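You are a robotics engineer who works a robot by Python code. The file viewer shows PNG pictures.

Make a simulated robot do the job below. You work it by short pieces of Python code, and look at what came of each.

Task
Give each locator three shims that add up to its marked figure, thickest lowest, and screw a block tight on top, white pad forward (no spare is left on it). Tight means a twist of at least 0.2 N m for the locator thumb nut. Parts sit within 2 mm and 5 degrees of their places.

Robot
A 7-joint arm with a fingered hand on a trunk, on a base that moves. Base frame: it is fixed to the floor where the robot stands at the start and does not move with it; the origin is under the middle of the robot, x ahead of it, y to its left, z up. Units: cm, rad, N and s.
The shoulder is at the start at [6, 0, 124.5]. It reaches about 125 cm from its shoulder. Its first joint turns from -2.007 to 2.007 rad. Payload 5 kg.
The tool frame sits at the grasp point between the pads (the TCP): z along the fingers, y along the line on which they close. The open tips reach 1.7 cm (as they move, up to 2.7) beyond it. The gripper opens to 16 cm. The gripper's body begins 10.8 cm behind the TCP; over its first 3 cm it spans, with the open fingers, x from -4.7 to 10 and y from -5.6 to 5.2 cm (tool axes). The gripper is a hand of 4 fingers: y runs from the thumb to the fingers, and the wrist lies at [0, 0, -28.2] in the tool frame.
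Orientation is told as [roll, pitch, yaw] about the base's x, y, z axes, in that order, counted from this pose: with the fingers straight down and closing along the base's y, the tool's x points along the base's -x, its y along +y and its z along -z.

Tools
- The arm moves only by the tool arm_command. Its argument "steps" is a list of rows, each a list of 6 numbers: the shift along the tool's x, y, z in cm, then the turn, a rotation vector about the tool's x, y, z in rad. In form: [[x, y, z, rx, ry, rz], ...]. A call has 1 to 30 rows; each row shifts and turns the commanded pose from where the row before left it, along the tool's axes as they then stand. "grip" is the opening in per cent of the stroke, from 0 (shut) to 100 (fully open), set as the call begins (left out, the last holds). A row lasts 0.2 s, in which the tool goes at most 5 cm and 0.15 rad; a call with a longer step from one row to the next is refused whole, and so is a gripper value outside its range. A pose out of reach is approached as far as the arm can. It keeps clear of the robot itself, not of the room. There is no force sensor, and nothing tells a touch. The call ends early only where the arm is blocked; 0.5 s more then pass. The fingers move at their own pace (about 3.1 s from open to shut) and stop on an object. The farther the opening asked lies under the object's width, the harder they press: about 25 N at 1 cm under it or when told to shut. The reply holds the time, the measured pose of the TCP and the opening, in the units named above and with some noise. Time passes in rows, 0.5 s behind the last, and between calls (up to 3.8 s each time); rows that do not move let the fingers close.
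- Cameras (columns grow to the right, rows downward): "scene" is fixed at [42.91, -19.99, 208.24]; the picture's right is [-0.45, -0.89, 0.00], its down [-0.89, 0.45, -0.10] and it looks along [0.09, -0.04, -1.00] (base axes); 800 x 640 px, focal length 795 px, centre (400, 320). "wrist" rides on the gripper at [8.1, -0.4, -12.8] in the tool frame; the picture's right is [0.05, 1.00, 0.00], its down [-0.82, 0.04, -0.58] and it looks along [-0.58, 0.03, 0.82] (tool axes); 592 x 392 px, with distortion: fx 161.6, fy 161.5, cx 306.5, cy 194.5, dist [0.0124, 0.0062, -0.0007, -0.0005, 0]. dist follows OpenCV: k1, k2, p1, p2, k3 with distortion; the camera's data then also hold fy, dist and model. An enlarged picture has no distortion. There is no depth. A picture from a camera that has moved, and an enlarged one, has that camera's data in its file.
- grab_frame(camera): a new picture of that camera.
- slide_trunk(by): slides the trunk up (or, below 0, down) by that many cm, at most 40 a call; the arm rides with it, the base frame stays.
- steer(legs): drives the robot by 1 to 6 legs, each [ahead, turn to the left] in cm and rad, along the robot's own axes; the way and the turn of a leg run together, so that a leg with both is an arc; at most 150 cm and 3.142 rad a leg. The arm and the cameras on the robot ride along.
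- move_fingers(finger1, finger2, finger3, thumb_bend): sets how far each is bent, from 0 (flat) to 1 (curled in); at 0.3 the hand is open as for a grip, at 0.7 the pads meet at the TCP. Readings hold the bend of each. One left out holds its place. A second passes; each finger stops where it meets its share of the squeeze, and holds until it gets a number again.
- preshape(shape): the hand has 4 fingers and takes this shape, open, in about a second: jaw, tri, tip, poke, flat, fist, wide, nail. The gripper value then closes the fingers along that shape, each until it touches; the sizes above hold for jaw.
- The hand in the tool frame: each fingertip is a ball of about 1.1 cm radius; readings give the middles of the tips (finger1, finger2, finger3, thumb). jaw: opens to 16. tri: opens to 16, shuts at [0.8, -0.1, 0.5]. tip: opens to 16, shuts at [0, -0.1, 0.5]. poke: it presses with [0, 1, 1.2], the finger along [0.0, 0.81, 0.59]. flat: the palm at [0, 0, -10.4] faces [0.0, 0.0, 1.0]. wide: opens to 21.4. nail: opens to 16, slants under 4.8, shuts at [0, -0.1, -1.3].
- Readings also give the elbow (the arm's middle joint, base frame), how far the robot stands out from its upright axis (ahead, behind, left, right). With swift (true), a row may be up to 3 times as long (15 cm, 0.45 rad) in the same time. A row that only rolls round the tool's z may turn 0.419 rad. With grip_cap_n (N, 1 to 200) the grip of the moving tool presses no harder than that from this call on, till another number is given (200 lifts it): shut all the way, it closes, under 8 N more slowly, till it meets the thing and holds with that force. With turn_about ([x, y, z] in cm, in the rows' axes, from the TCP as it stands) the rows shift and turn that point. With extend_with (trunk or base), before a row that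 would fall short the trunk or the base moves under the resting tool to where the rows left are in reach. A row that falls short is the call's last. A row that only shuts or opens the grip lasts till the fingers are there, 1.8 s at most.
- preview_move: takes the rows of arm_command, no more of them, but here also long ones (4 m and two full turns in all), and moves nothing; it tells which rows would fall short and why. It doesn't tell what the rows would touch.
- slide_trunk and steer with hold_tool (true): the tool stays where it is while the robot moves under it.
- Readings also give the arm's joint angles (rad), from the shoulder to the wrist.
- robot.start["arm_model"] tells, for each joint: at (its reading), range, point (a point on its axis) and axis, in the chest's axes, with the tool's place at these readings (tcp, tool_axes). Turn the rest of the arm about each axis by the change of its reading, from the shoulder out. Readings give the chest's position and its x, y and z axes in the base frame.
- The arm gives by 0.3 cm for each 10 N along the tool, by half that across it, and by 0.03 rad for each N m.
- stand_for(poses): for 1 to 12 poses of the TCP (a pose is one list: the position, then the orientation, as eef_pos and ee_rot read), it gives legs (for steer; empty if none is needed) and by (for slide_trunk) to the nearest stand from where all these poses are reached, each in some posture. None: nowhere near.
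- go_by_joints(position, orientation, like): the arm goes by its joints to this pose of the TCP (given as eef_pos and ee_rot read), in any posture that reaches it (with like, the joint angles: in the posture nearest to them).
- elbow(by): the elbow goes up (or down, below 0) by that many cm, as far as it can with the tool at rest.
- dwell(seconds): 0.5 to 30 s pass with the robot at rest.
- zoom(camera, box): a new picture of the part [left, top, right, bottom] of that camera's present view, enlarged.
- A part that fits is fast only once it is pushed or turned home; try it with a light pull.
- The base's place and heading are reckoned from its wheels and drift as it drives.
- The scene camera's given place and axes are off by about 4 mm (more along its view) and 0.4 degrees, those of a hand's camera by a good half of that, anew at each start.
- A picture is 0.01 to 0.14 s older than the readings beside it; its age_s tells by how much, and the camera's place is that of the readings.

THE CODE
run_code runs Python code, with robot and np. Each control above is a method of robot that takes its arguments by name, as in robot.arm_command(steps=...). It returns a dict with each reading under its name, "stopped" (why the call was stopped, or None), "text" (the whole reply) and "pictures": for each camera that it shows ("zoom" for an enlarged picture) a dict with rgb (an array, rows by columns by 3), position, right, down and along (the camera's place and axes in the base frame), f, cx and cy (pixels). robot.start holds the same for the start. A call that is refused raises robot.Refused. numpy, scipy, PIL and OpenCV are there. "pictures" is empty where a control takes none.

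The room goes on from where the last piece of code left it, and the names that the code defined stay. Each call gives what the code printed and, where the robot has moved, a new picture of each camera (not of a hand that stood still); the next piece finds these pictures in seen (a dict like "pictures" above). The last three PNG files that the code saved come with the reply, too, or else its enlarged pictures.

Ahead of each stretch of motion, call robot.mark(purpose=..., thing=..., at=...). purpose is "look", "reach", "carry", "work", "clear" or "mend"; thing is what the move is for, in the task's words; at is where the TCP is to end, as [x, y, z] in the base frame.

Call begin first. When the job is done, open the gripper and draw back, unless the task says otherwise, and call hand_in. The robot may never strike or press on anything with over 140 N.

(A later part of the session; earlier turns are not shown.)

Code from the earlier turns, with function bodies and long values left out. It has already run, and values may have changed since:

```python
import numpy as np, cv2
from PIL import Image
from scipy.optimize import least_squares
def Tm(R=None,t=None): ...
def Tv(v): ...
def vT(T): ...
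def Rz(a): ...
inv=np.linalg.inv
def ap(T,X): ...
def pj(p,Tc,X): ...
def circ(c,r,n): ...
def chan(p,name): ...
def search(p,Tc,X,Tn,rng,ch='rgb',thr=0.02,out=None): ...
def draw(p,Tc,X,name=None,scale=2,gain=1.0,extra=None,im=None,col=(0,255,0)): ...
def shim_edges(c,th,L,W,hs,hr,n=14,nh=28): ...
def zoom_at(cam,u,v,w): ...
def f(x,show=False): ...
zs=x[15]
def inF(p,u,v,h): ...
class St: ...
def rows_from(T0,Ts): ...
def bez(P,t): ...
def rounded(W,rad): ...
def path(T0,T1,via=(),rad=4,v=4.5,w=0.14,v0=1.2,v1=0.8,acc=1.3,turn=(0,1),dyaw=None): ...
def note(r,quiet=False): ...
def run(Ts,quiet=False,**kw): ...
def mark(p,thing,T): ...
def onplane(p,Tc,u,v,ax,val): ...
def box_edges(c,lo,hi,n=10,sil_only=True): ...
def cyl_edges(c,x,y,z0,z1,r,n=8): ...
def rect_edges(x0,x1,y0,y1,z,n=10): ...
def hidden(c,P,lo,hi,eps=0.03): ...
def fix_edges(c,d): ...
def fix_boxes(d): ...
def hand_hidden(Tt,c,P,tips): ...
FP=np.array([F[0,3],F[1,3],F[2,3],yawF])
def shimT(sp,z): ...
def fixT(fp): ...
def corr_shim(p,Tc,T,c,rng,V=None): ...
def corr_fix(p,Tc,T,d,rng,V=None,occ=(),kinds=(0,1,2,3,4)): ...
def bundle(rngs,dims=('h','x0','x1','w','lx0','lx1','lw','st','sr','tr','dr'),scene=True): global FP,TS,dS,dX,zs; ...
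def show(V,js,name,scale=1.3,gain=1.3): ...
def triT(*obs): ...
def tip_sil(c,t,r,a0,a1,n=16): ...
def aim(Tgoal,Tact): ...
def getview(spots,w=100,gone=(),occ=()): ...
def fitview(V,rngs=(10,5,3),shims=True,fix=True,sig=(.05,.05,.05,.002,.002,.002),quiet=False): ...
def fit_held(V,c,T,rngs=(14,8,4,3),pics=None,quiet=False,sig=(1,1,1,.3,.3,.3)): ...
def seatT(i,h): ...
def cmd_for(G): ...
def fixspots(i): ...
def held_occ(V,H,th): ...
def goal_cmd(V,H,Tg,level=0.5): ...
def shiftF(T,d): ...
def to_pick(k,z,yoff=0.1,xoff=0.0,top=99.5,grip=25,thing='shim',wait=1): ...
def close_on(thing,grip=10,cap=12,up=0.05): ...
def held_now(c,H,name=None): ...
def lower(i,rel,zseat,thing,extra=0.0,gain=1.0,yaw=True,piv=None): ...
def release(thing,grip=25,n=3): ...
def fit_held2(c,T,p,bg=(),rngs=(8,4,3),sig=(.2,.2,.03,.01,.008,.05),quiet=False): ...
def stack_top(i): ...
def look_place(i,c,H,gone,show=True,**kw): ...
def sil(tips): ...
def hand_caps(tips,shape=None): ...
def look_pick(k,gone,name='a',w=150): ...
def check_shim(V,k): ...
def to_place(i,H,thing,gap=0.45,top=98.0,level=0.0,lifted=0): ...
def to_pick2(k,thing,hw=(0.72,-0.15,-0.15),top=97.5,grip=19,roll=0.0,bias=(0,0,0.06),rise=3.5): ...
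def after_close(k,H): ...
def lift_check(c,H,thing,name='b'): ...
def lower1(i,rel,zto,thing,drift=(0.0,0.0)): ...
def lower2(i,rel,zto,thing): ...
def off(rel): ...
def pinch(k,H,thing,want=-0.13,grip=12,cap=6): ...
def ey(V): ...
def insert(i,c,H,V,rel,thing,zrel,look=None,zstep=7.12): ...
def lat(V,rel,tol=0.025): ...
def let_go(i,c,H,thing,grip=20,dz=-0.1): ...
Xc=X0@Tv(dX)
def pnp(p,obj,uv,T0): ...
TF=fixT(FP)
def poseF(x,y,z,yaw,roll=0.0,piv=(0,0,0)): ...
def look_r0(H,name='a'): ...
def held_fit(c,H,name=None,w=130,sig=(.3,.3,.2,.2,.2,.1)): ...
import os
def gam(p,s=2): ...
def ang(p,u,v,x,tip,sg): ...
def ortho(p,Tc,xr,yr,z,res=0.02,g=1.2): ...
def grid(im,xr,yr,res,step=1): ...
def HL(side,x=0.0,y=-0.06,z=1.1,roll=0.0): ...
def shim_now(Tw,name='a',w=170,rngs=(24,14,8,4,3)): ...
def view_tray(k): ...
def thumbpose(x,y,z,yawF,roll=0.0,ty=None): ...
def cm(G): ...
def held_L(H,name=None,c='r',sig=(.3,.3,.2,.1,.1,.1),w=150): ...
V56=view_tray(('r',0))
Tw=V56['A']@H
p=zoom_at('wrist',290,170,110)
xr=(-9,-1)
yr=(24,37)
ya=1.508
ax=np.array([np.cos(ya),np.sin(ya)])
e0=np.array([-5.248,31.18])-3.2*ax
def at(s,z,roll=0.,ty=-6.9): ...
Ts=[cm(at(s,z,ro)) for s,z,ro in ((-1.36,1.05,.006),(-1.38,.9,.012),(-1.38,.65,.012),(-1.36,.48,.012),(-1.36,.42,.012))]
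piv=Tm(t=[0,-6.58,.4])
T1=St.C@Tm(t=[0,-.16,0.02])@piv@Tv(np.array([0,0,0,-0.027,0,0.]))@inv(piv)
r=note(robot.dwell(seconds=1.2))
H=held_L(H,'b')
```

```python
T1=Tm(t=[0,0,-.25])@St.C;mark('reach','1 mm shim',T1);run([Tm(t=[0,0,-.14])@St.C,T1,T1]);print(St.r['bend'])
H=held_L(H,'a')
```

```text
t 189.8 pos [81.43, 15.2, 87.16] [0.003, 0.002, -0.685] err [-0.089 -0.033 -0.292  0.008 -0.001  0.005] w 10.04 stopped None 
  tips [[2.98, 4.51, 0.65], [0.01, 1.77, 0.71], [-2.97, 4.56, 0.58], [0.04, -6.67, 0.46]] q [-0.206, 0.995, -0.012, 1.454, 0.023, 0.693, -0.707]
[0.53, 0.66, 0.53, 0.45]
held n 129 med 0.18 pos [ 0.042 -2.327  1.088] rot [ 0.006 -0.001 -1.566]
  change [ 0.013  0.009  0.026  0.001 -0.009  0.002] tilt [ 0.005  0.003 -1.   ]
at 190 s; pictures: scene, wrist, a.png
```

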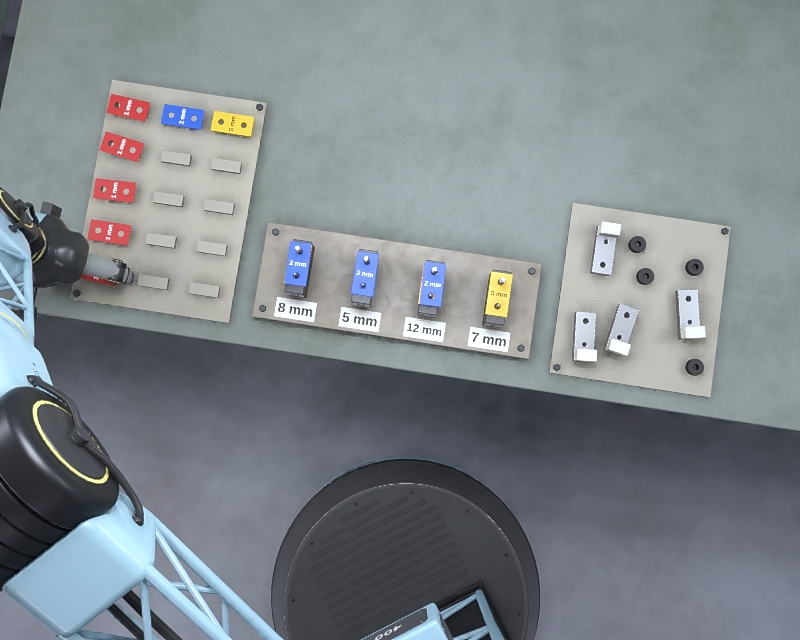

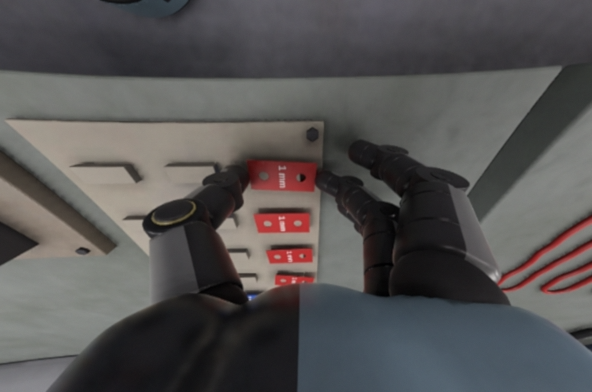

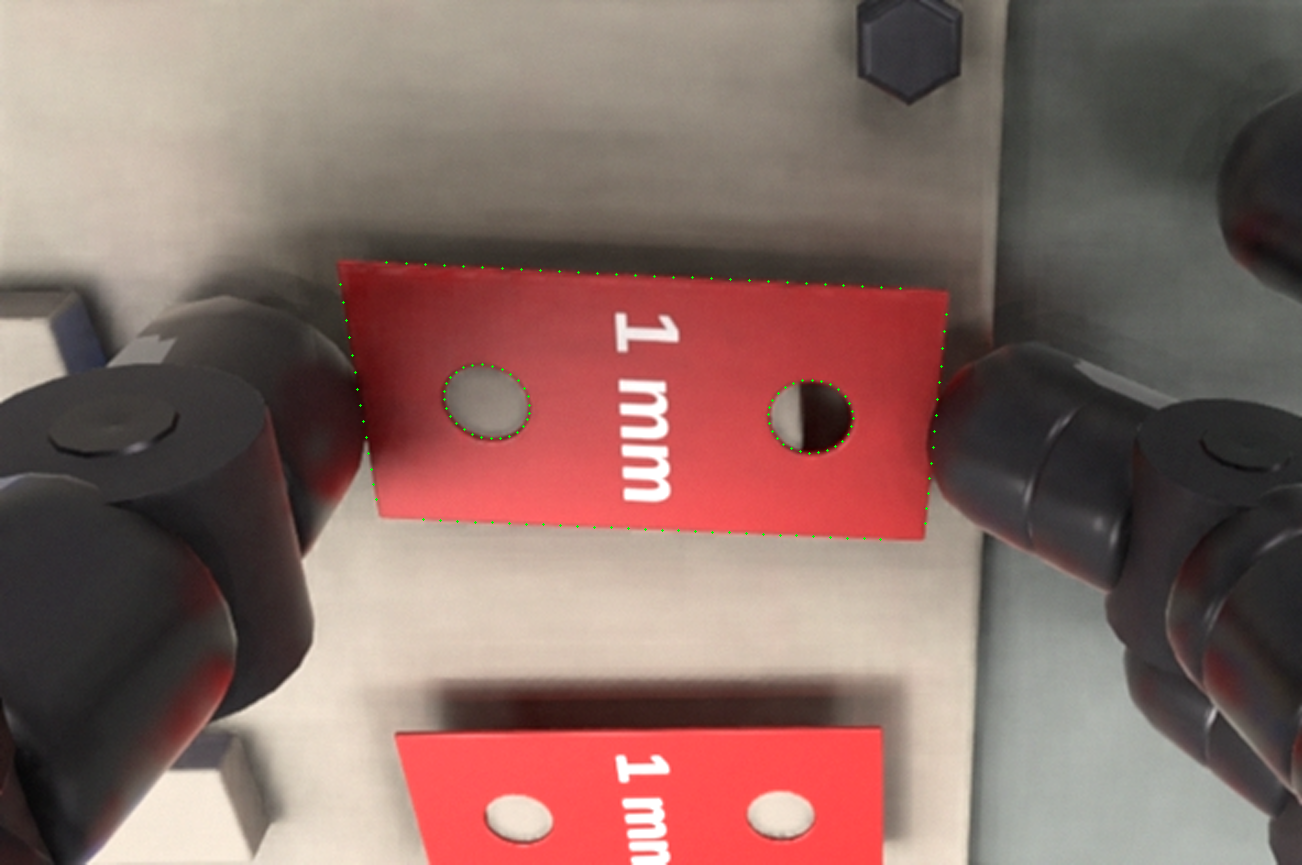

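```python
Ts=[Tm(t=[0,0,z])@St.C for z in (.2,.42,.7)]
mark('carry','1 mm shim',Ts[-1]);run(Ts);print(St.r['bend'])
H=held_L(H,'a')
```

```text
t 190.9 pos [81.39, 15.13, 87.64] [0.013, 0.004, -0.682] err [-0.103 -0.115 -0.073 -0.002  0.001  0.002] w 10.03 stopped None 
  tips [[2.98, 4.51, 0.65], [0.01, 1.77, 0.71], [-2.97, 4.56, 0.58], [0.0, -6.62, 0.53]] q [-0.199, 0.984, -0.005, 1.464, 0.024, 0.686, -0.712]
[0.53, 0.66, 0.53, 0.46]
held n 130 med 0.25 pos [ 0.021 -2.323  1.303] rot [ 0.053 -0.063 -1.565]
  change [ 0.005 -0.02  -0.215 -0.069 -0.009 -0.001] tilt [ 0.074 -0.006 -0.997]
at 191 s; pictures: scene, wrist, a.png
```

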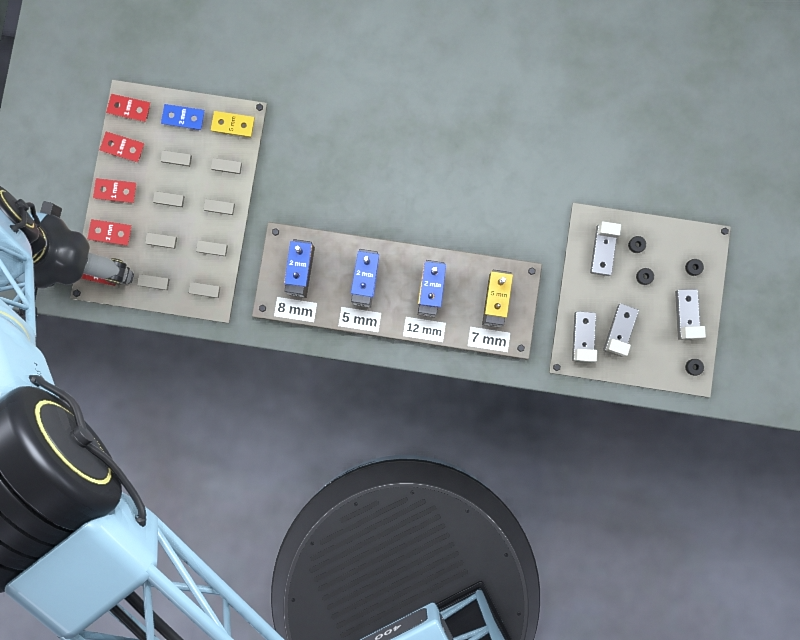

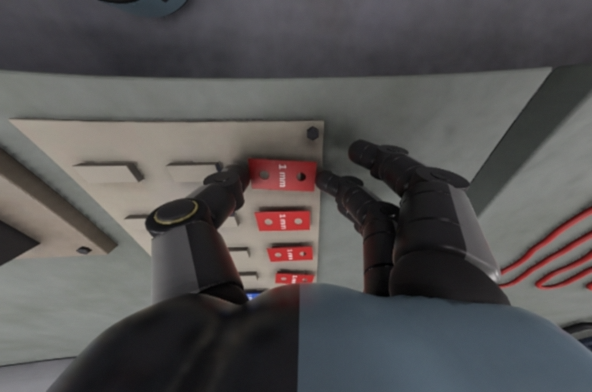

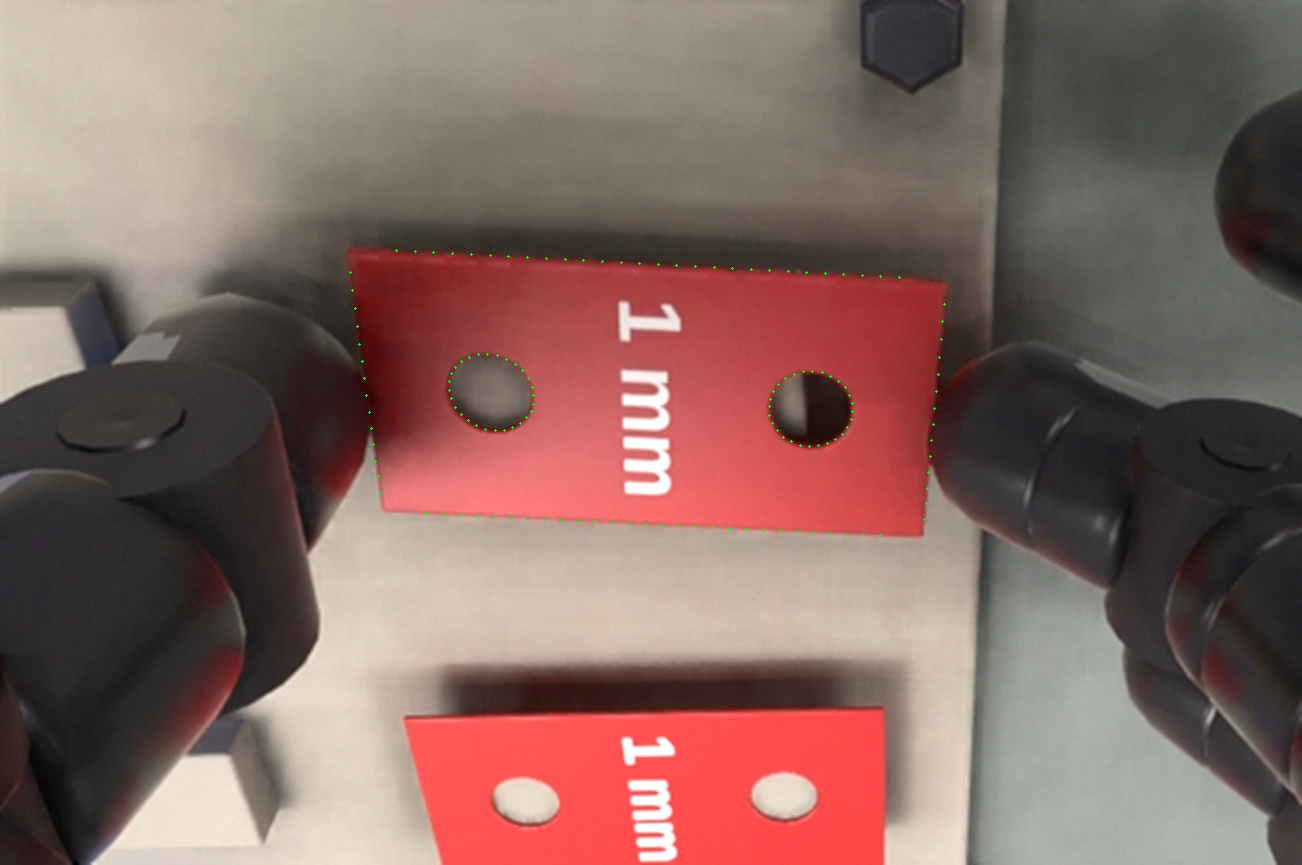

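```python
r=note(robot.dwell(seconds=0.8));print(r['bend'])
H=held_L(H,'a')
r=note(robot.dwell(seconds=0.8));print(r['bend'])
H=held_L(H,'b')
```

```text
t 191.8 pos [81.39, 15.15, 87.65] [0.013, 0.004, -0.682] err [-0.09  -0.099 -0.083 -0.002  0.001  0.002] w 10.03 stopped None 
  tips [[2.98, 4.51, 0.65], [0.01, 1.77, 0.71], [-2.97, 4.56, 0.58], [-0.01, -6.57, 0.39]] q [-0.199, 0.984, -0.005, 1.464, 0.024, 0.686, -0.712]
[0.53, 0.66, 0.53, 0.45]
held n 131 med 0.2 pos [ 0.02  -2.391  1.44 ] rot [ 0.017  0.007 -1.564]
  change [-0.069  0.009 -0.136  0.068  0.022 -0.   ] tilt [ 0.006  0.015 -1.   ]
t 192.6 pos [81.39, 15.15, 87.65] [0.013, 0.004, -0.682] err [-0.09  -0.099 -0.083 -0.002  0.001  0.002] w 10.03 stopped None 
  tips [[2.98, 4.51, 0.65], [0.01, 1.77, 0.71], [-2.97, 4.56, 0.58], [-0.01, -6.57, 0.39]] q [-0.199, 0.984, -0.005, 1.464, 0.024, 0.686, -0.712]
[0.53, 0.66, 0.53, 0.45]
held n 129 med 0.19 pos [ 0.022 -2.386  1.438] rot [ 0.018  0.01  -1.563]
  change [ 0.004  0.002  0.001  0.001  0.002 -0.001] tilt [ 0.005  0.018 -1.   ]
at 193 s; pictures: scene, wrist, a.png, b.png
```

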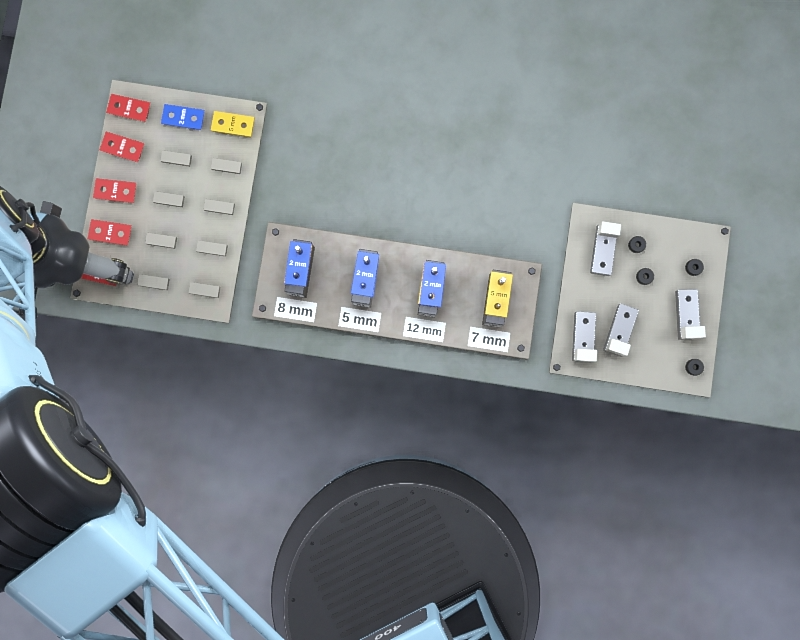

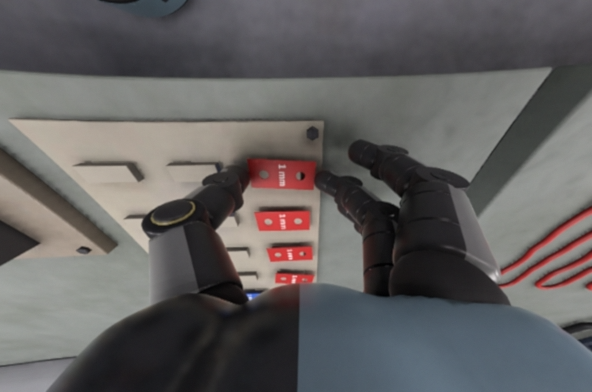

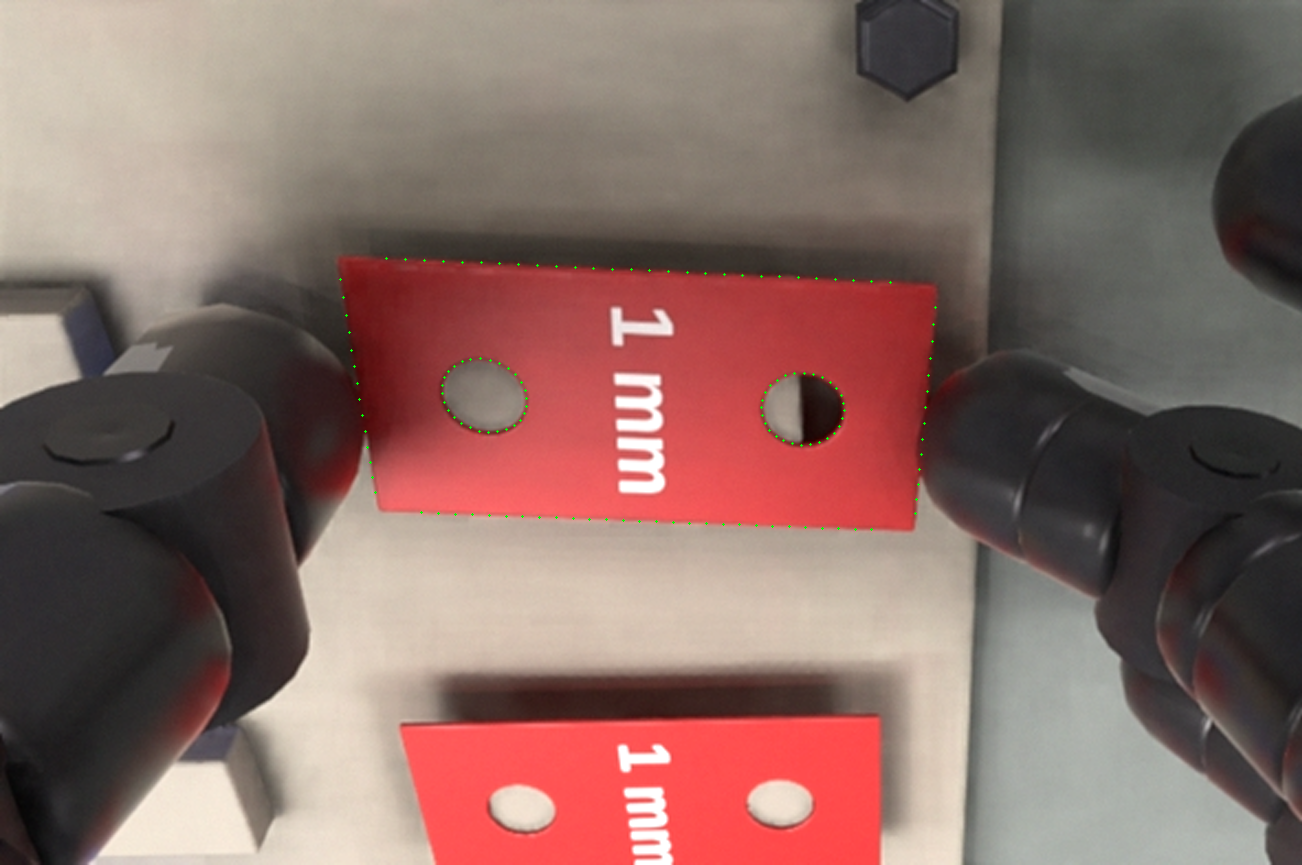

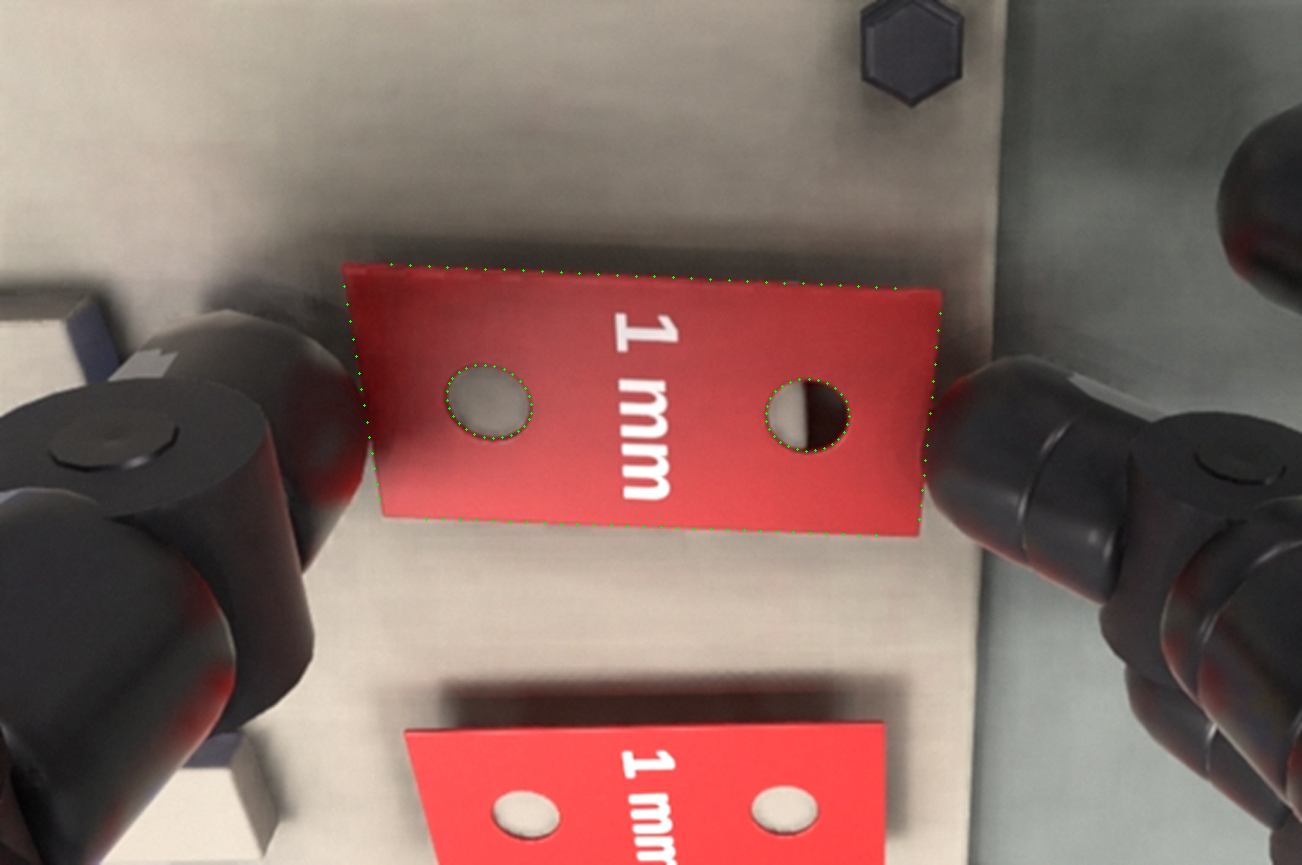

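```python
mark('mend','1 mm shim',St.C)
run([St.C],grip_cap_n=12,quiet=True)
r=note(robot.move_fingers(finger2=0.625));print(r['bend'])
H=held_L(H)
V57=view_tray(('r',0));Tw=V57['A']@H;e=vT(inv(TF)@Tw);print('F',e,'thumb',ap(inv(TF)@V57['A'],St.tips[3]),'finger',ap(inv(TF)@V57['A'],St.tips[1]))
def ball_fit(p,k,a0,a1,r,name=None):
    """y of a tip from its inner silhouette"""
    t=St.tips[k].copy();t[0]=0
    for rng in (14,7,4):
        P,Tn=tip_sil(Xc[:3,3],t,r,a0,a1,12)[:2];uv,nn,g,ok=search(p,Xc,P,Tn,rng,'r',0.01)
        f=lambda x:((pj(p,Xc,P+[0,x[0],0])-uv)*nn).sum(1)[ok]
        t[1]+=least_squares(f,[0.],loss='soft_l1').x[0]
    return t
p=zoom_at('wrist',283,178,130);draw(p,Xc,sil(St.tips),'a',2.2,1.8);
```

```text
t 193.9 pos [81.39, 15.15, 87.64] [0.013, 0.004, -0.682] err [-0.09  -0.099 -0.073 -0.002  0.001  0.002] w 10.01 stopped None 
  tips [[2.98, 4.51, 0.65], [0.06, 2.56, 0.62], [-2.97, 4.56, 0.58], [-0.01, -6.57, 0.39]] q [-0.199, 0.984, -0.005, 1.464, 0.024, 0.686, -0.712]
[0.53, 0.62, 0.53, 0.45]
held n 137 med 0.17 pos [ 0.025 -2.326  1.43 ] rot [ 0.015  0.008 -1.566]
  change [ 0.06   0.003  0.009  0.001 -0.003  0.002] tilt [ 0.004  0.015 -1.   ]
view n 598 med 0.25 d [ 0.248  0.017  0.046  0.     0.002 -0.   ] act [81.376 15.387 87.659] [ 0.012  0.006 -0.682]
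F [-5.279 31.073 -0.174 -0.001  0.004  1.503] thumb [-5.507 26.824  0.817] finger [-5.002 35.942  0.693]
at 194 s; pictures: scene, wrist, a.png
```

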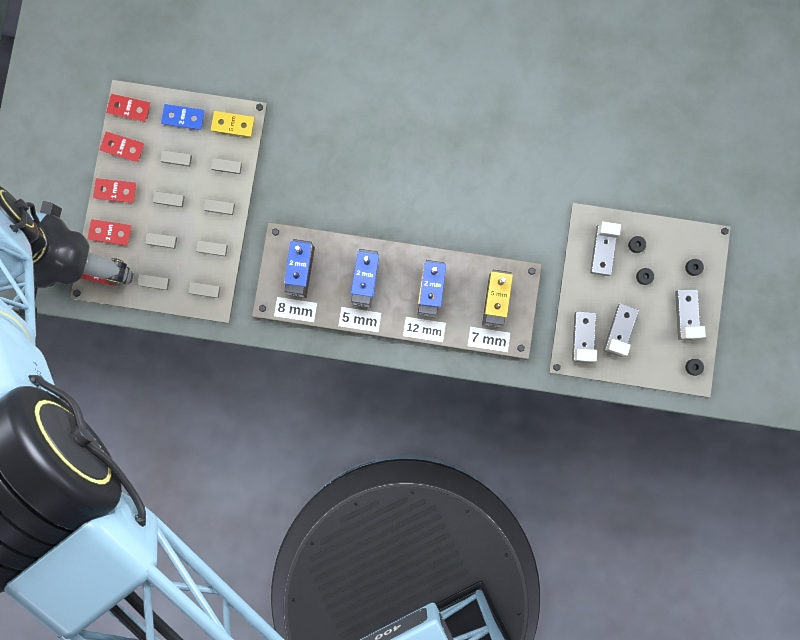

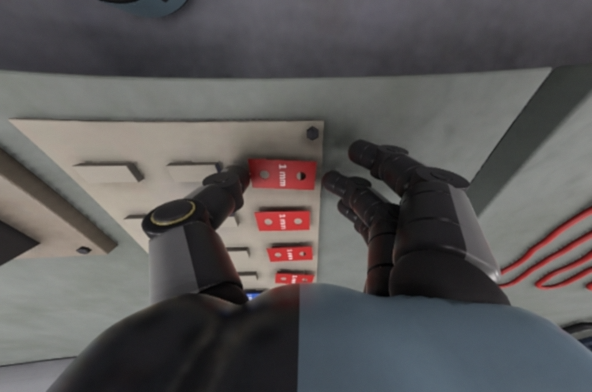

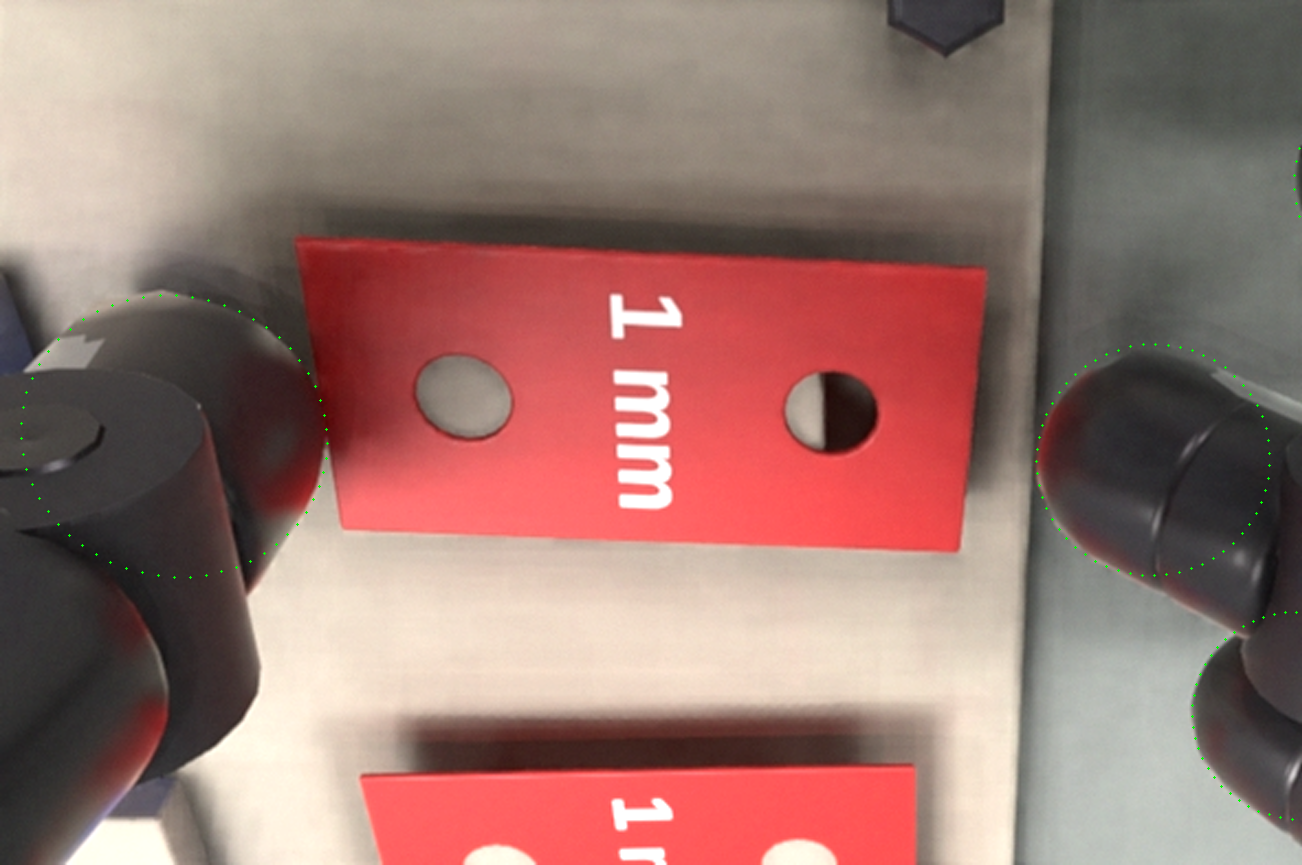

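```python
A0=V57['A'];C0=St.C.copy()
ya=e[5];ax=np.array([np.cos(ya),np.sin(ya)]);e0=e[:2]-3.2*ax;print(e0)
def at(s,z,roll=0.,ty=-6.6): return thumbpose(*(e0+s*ax),z,ya,roll,ty=ty)
Ts=[cm(at(s,z,ro)) for s,z,ro in ((-1.25,.8,-.006),(-1.3,.6,-.003),(-1.27,.5,0),(-1.1,.49,0),(-1.0,.49,0))]
mark('reach','1 mm shim',Ts[-1]);run(Ts,grip_cap_n=8);print(St.r['bend'])
H=held_L(H@Tm(t=[0,0,.35]))
V58=view_tray(('r',0));Tw=V58['A']@H;e=vT(inv(TF)@Tw);print('F',e,'thumb',ap(inv(TF)@V58['A'],St.tips[3]),'finger',ap(inv(TF)@V58['A'],St.tips[1]))
p=zoom_at('wrist',283,178,130);draw(p,Xc,sil(St.tips),'a',2.2,1.8);
```

```text
[-5.498 27.881]
t 195.2 pos [81.5, 15.2, 87.31] [0.003, -0.007, -0.68] err [-0.166 -0.081 -0.154 -0.004 -0.004 -0.005] w 10.02 stopped None 
  tips [[2.98, 4.51, 0.65], [0.06, 2.56, 0.62], [-2.97, 4.56, 0.58], [-0.01, -6.57, 0.39]] q [-0.211, 0.991, -0.016, 1.459, 0.017, 0.682, -0.702]
[0.53, 0.62, 0.53, 0.45]
held n 137 med 0.21 pos [ 0.072 -2.189  1.104] rot [ 0.002  0.009 -1.59 ]
  change [ 0.132  0.046 -0.021  0.009 -0.008  0.024] tilt [-0.005  0.007 -1.   ]
view n 596 med 0.3 d [ 0.069 -0.038 -0.021 -0.001  0.002 -0.001] act [81.492 15.421 87.299] [ 0.007 -0.005 -0.682]
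F [-5.23  31.297 -0.196 -0.001  0.     1.527] thumb [-5.428 26.916  0.49 ] finger [-4.921 36.033  0.32 ]
at 195 s; pictures: scene, wrist, a.png
```

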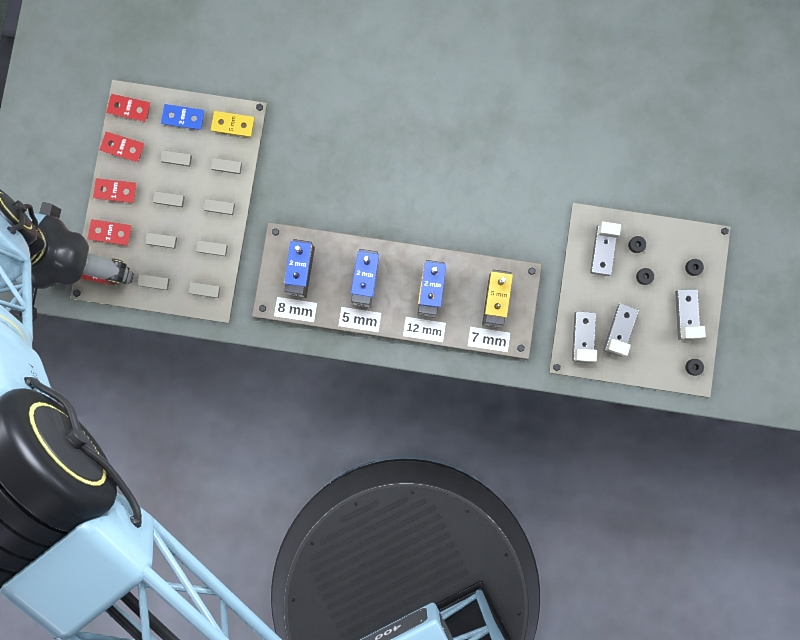

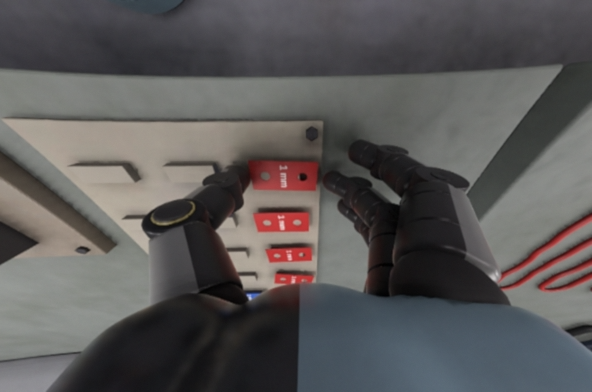

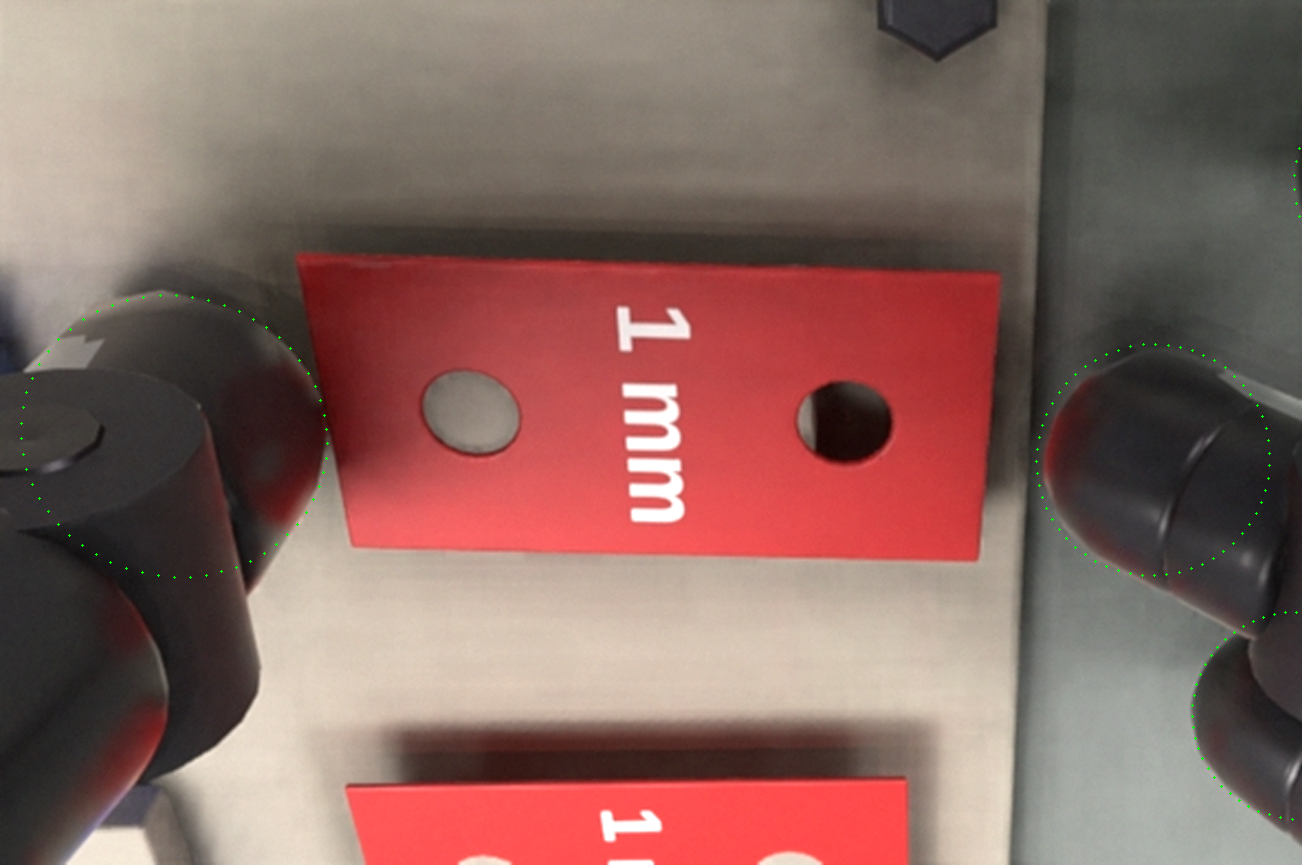

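```python
mark('reach','1 mm shim',St.C)
r=note(robot.move_fingers(finger2=0.672));print(r['bend'])
H=held_L(H,'a',w=125)
```

```text
t 196.5 pos [81.49, 15.21, 87.31] [0.005, -0.007, -0.68] err [-0.152 -0.08  -0.154 -0.006 -0.004 -0.005] w 10.07 stopped None 
  tips [[2.98, 4.51, 0.65], [0.04, 1.72, 0.69], [-2.97, 4.56, 0.58], [0.02, -6.73, 0.43]] q [-0.211, 0.991, -0.016, 1.461, 0.017, 0.682, -0.702]
[0.53, 0.66, 0.53, 0.45]
held n 130 med 0.22 pos [ 0.046 -2.331  1.101] rot [ 0.001  0.004 -1.587]
  change [-0.142 -0.024  0.002 -0.003 -0.004 -0.003] tilt [-0.002  0.003 -1.   ]
at 197 s; pictures: scene, wrist, a.png
```

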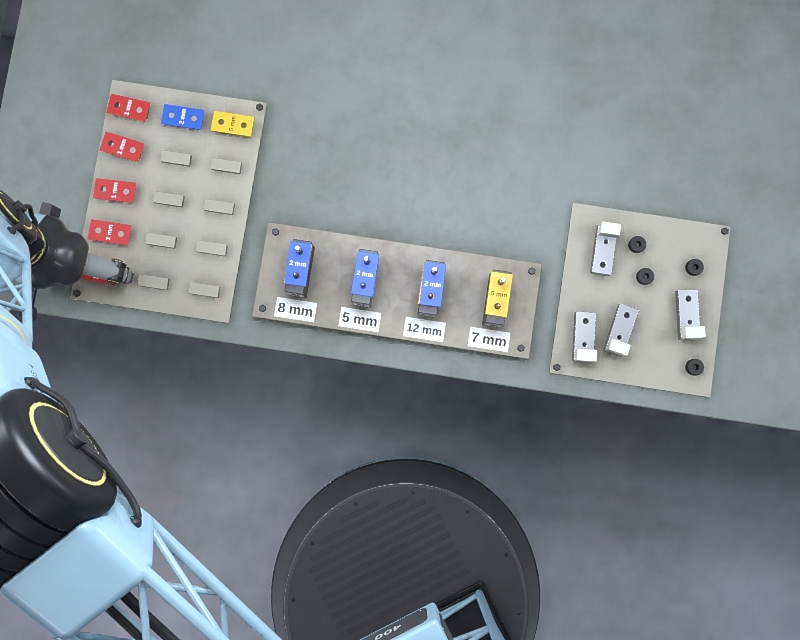

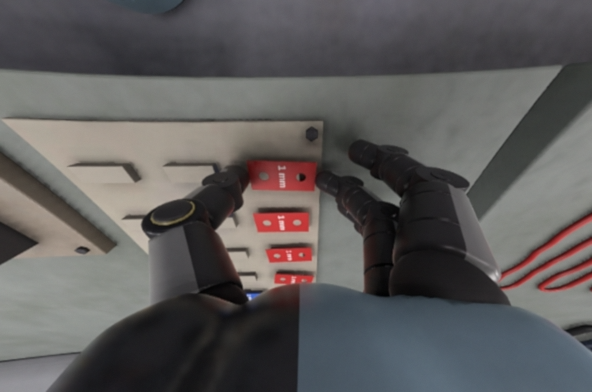

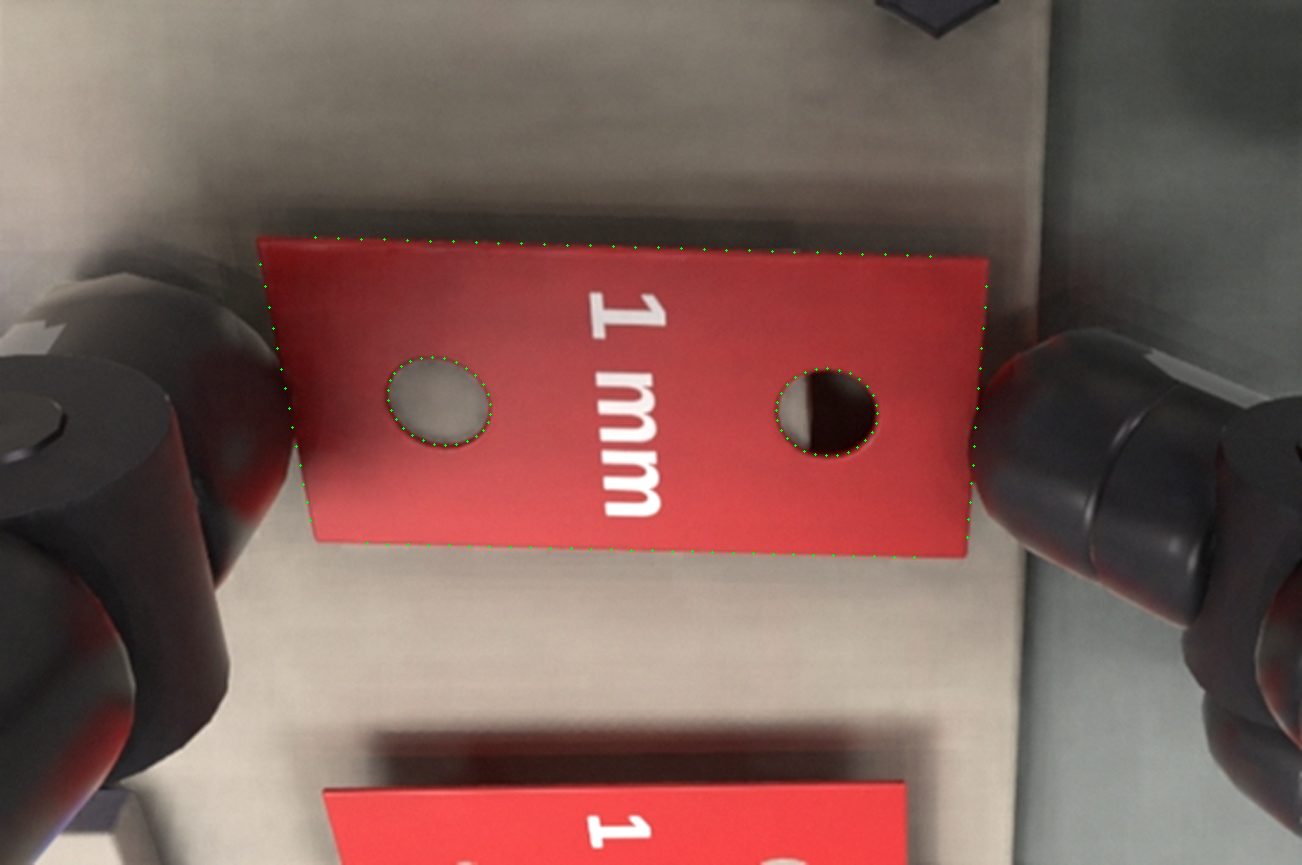

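```python
mark('reach','1 mm shim',St.C)
r=note(robot.move_fingers(finger2=0.685,thumb_bend=0.465));print(r['bend'])
H=held_L(H,'a',w=125)
```

```text
t 197.5 pos [81.45, 15.3, 87.38] [0.003, -0.007, -0.68] err [-0.065 -0.036 -0.224 -0.004 -0.004 -0.005] w 9.59 stopped None 
  tips [[2.98, 4.51, 0.65], [0.03, 1.99, 0.75], [-3.03, 4.51, 0.59], [-0.03, -6.16, 0.45]] q [-0.211, 0.99, -0.017, 1.461, 0.017, 0.684, -0.7]
[0.53, 0.65, 0.53, 0.47]
held n 125 med 0.22 pos [ 0.045 -2.059  1.185] rot [ 0.004  0.012 -1.581]
  change [ 0.273 -0.005 -0.083  0.003  0.007 -0.006] tilt [-0.005  0.01  -1.   ]
at 198 s; pictures: scene, wrist, a.png
```

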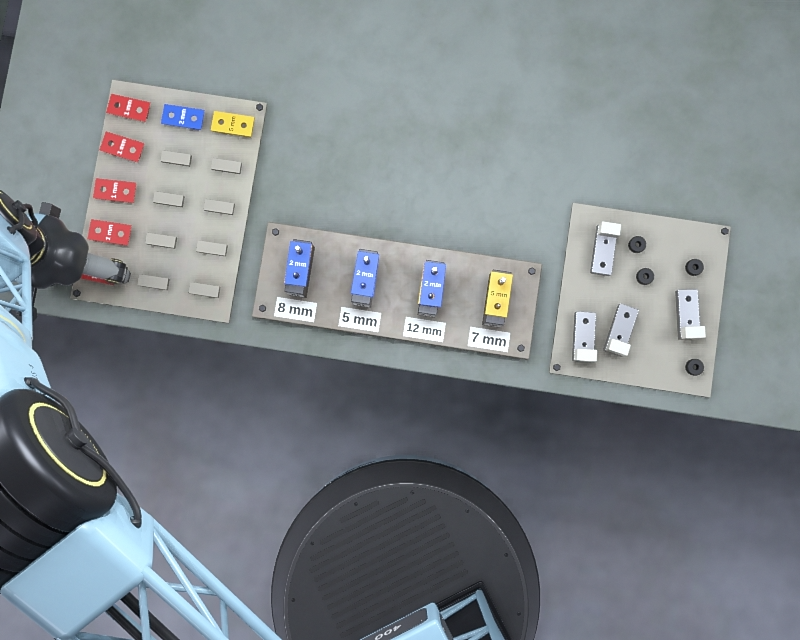

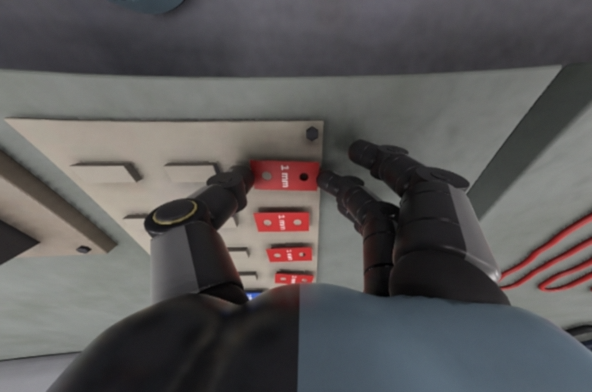

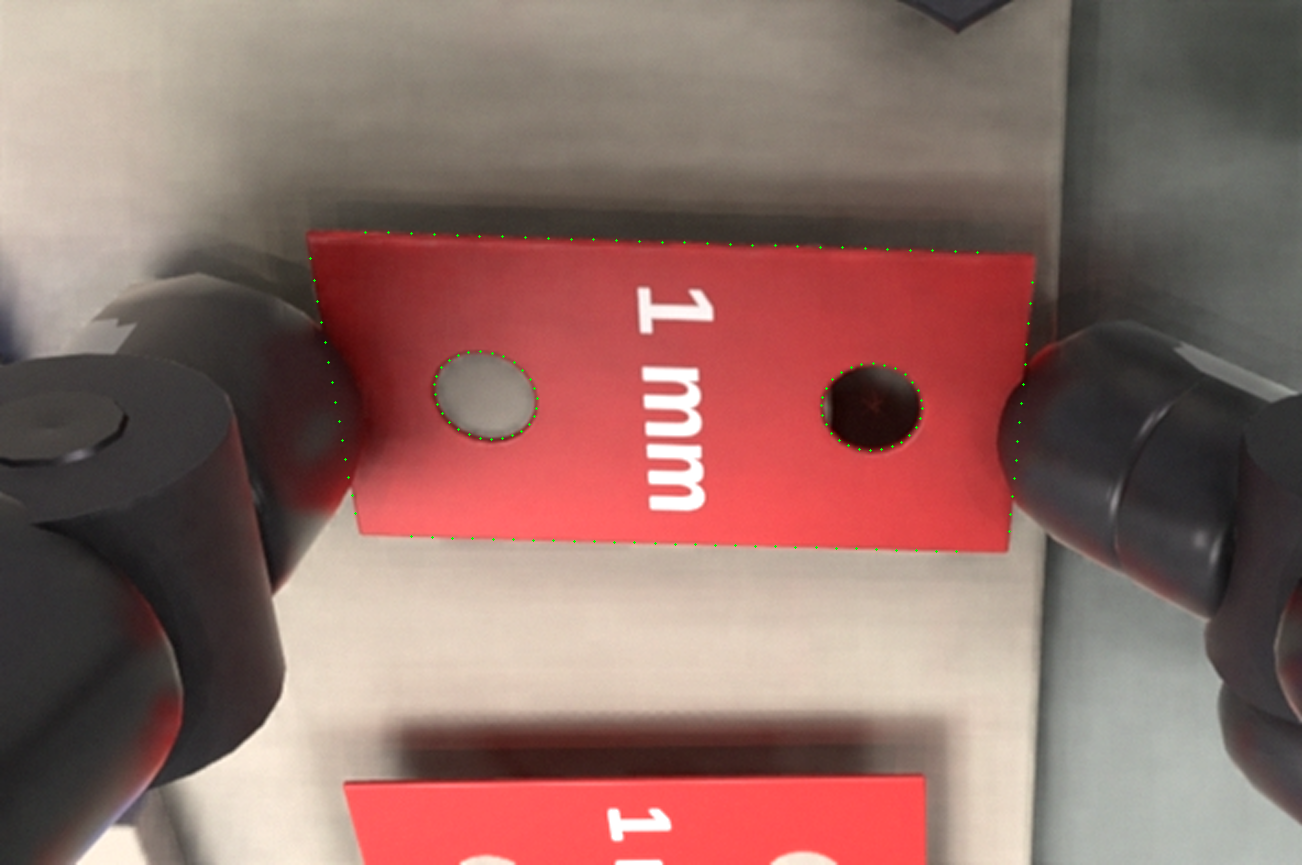

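```python
Ts=[Tm(t=[0,0,z])@St.C for z in (.2,.45,.75)]
mark('carry','1 mm shim',Ts[-1]);run(Ts);print(St.r['bend'])
H=held_L(H,'a',w=125)
```

```text
t 198.6 pos [81.45, 15.21, 88.05] [0.003, -0.007, -0.68] err [-0.121 -0.105 -0.144 -0.004 -0.004 -0.005] w 9.68 stopped None 
  tips [[2.98, 4.51, 0.65], [-0.03, 1.31, 0.64], [-2.98, 4.62, 0.57], [-0.03, -6.16, 0.45]] q [-0.211, 0.981, -0.016, 1.464, 0.017, 0.691, -0.702]
[0.53, 0.69, 0.53, 0.46]
held n 124 med 0.24 pos [ 0.042 -2.302  1.809] rot [ 0.002  0.014 -1.581]
  change [-0.238 -0.004 -0.626  0.002  0.     0.   ] tilt [-0.007  0.01  -1.   ]
at 199 s; pictures: scene, wrist, a.png
```

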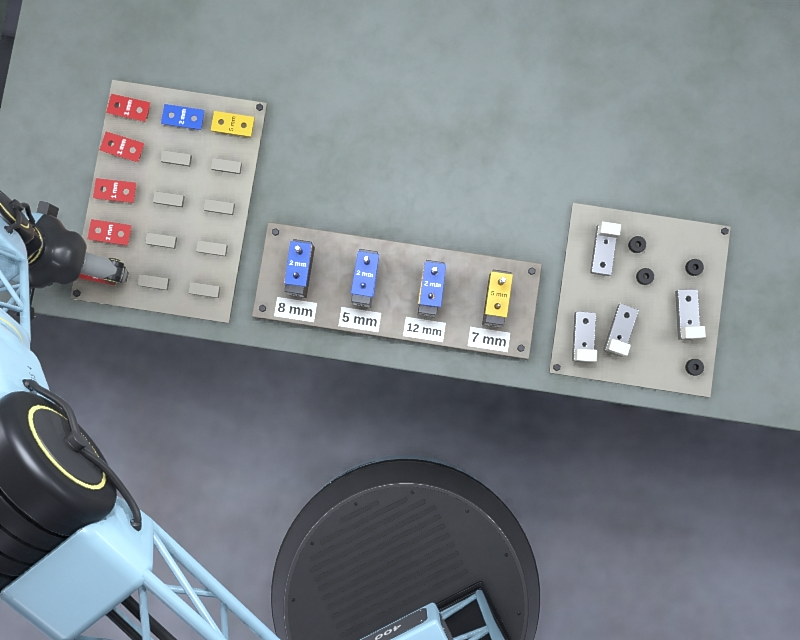

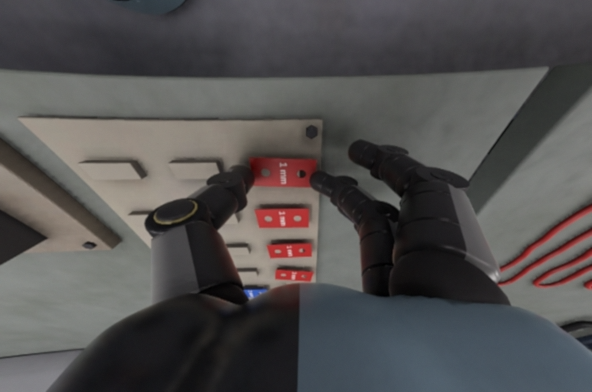

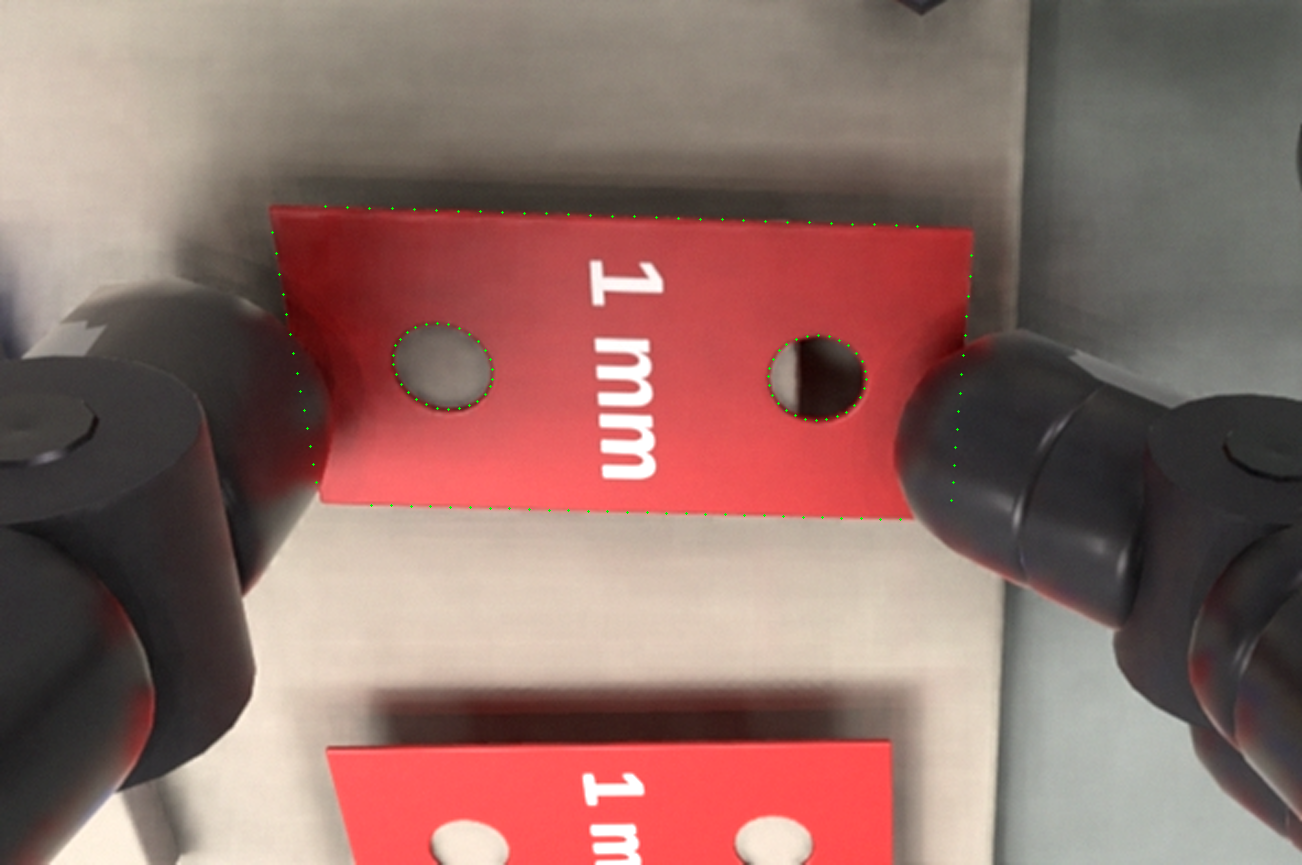

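```python
fs=sorted(os.listdir('pics'));print(len(fs),fs[:5],fs[-5:])
print([ (n,len(globals()[n]['pics'])) for n in ['V42','V44','V49','V50']])
```

```text
1808 ['000_scene.json', '000_scene.png', '000_wrist.json', '000_wrist.png', '001_scene.json'] ['945_zoom.png', '946_scene.json', '946_scene.png', '946_wrist.json', '946_wrist.png']
[('V42', 8), ('V44', 5), ('V49', 8), ('V50', 5)]
at 199 s; pictures: none, as the robot has not moved
```

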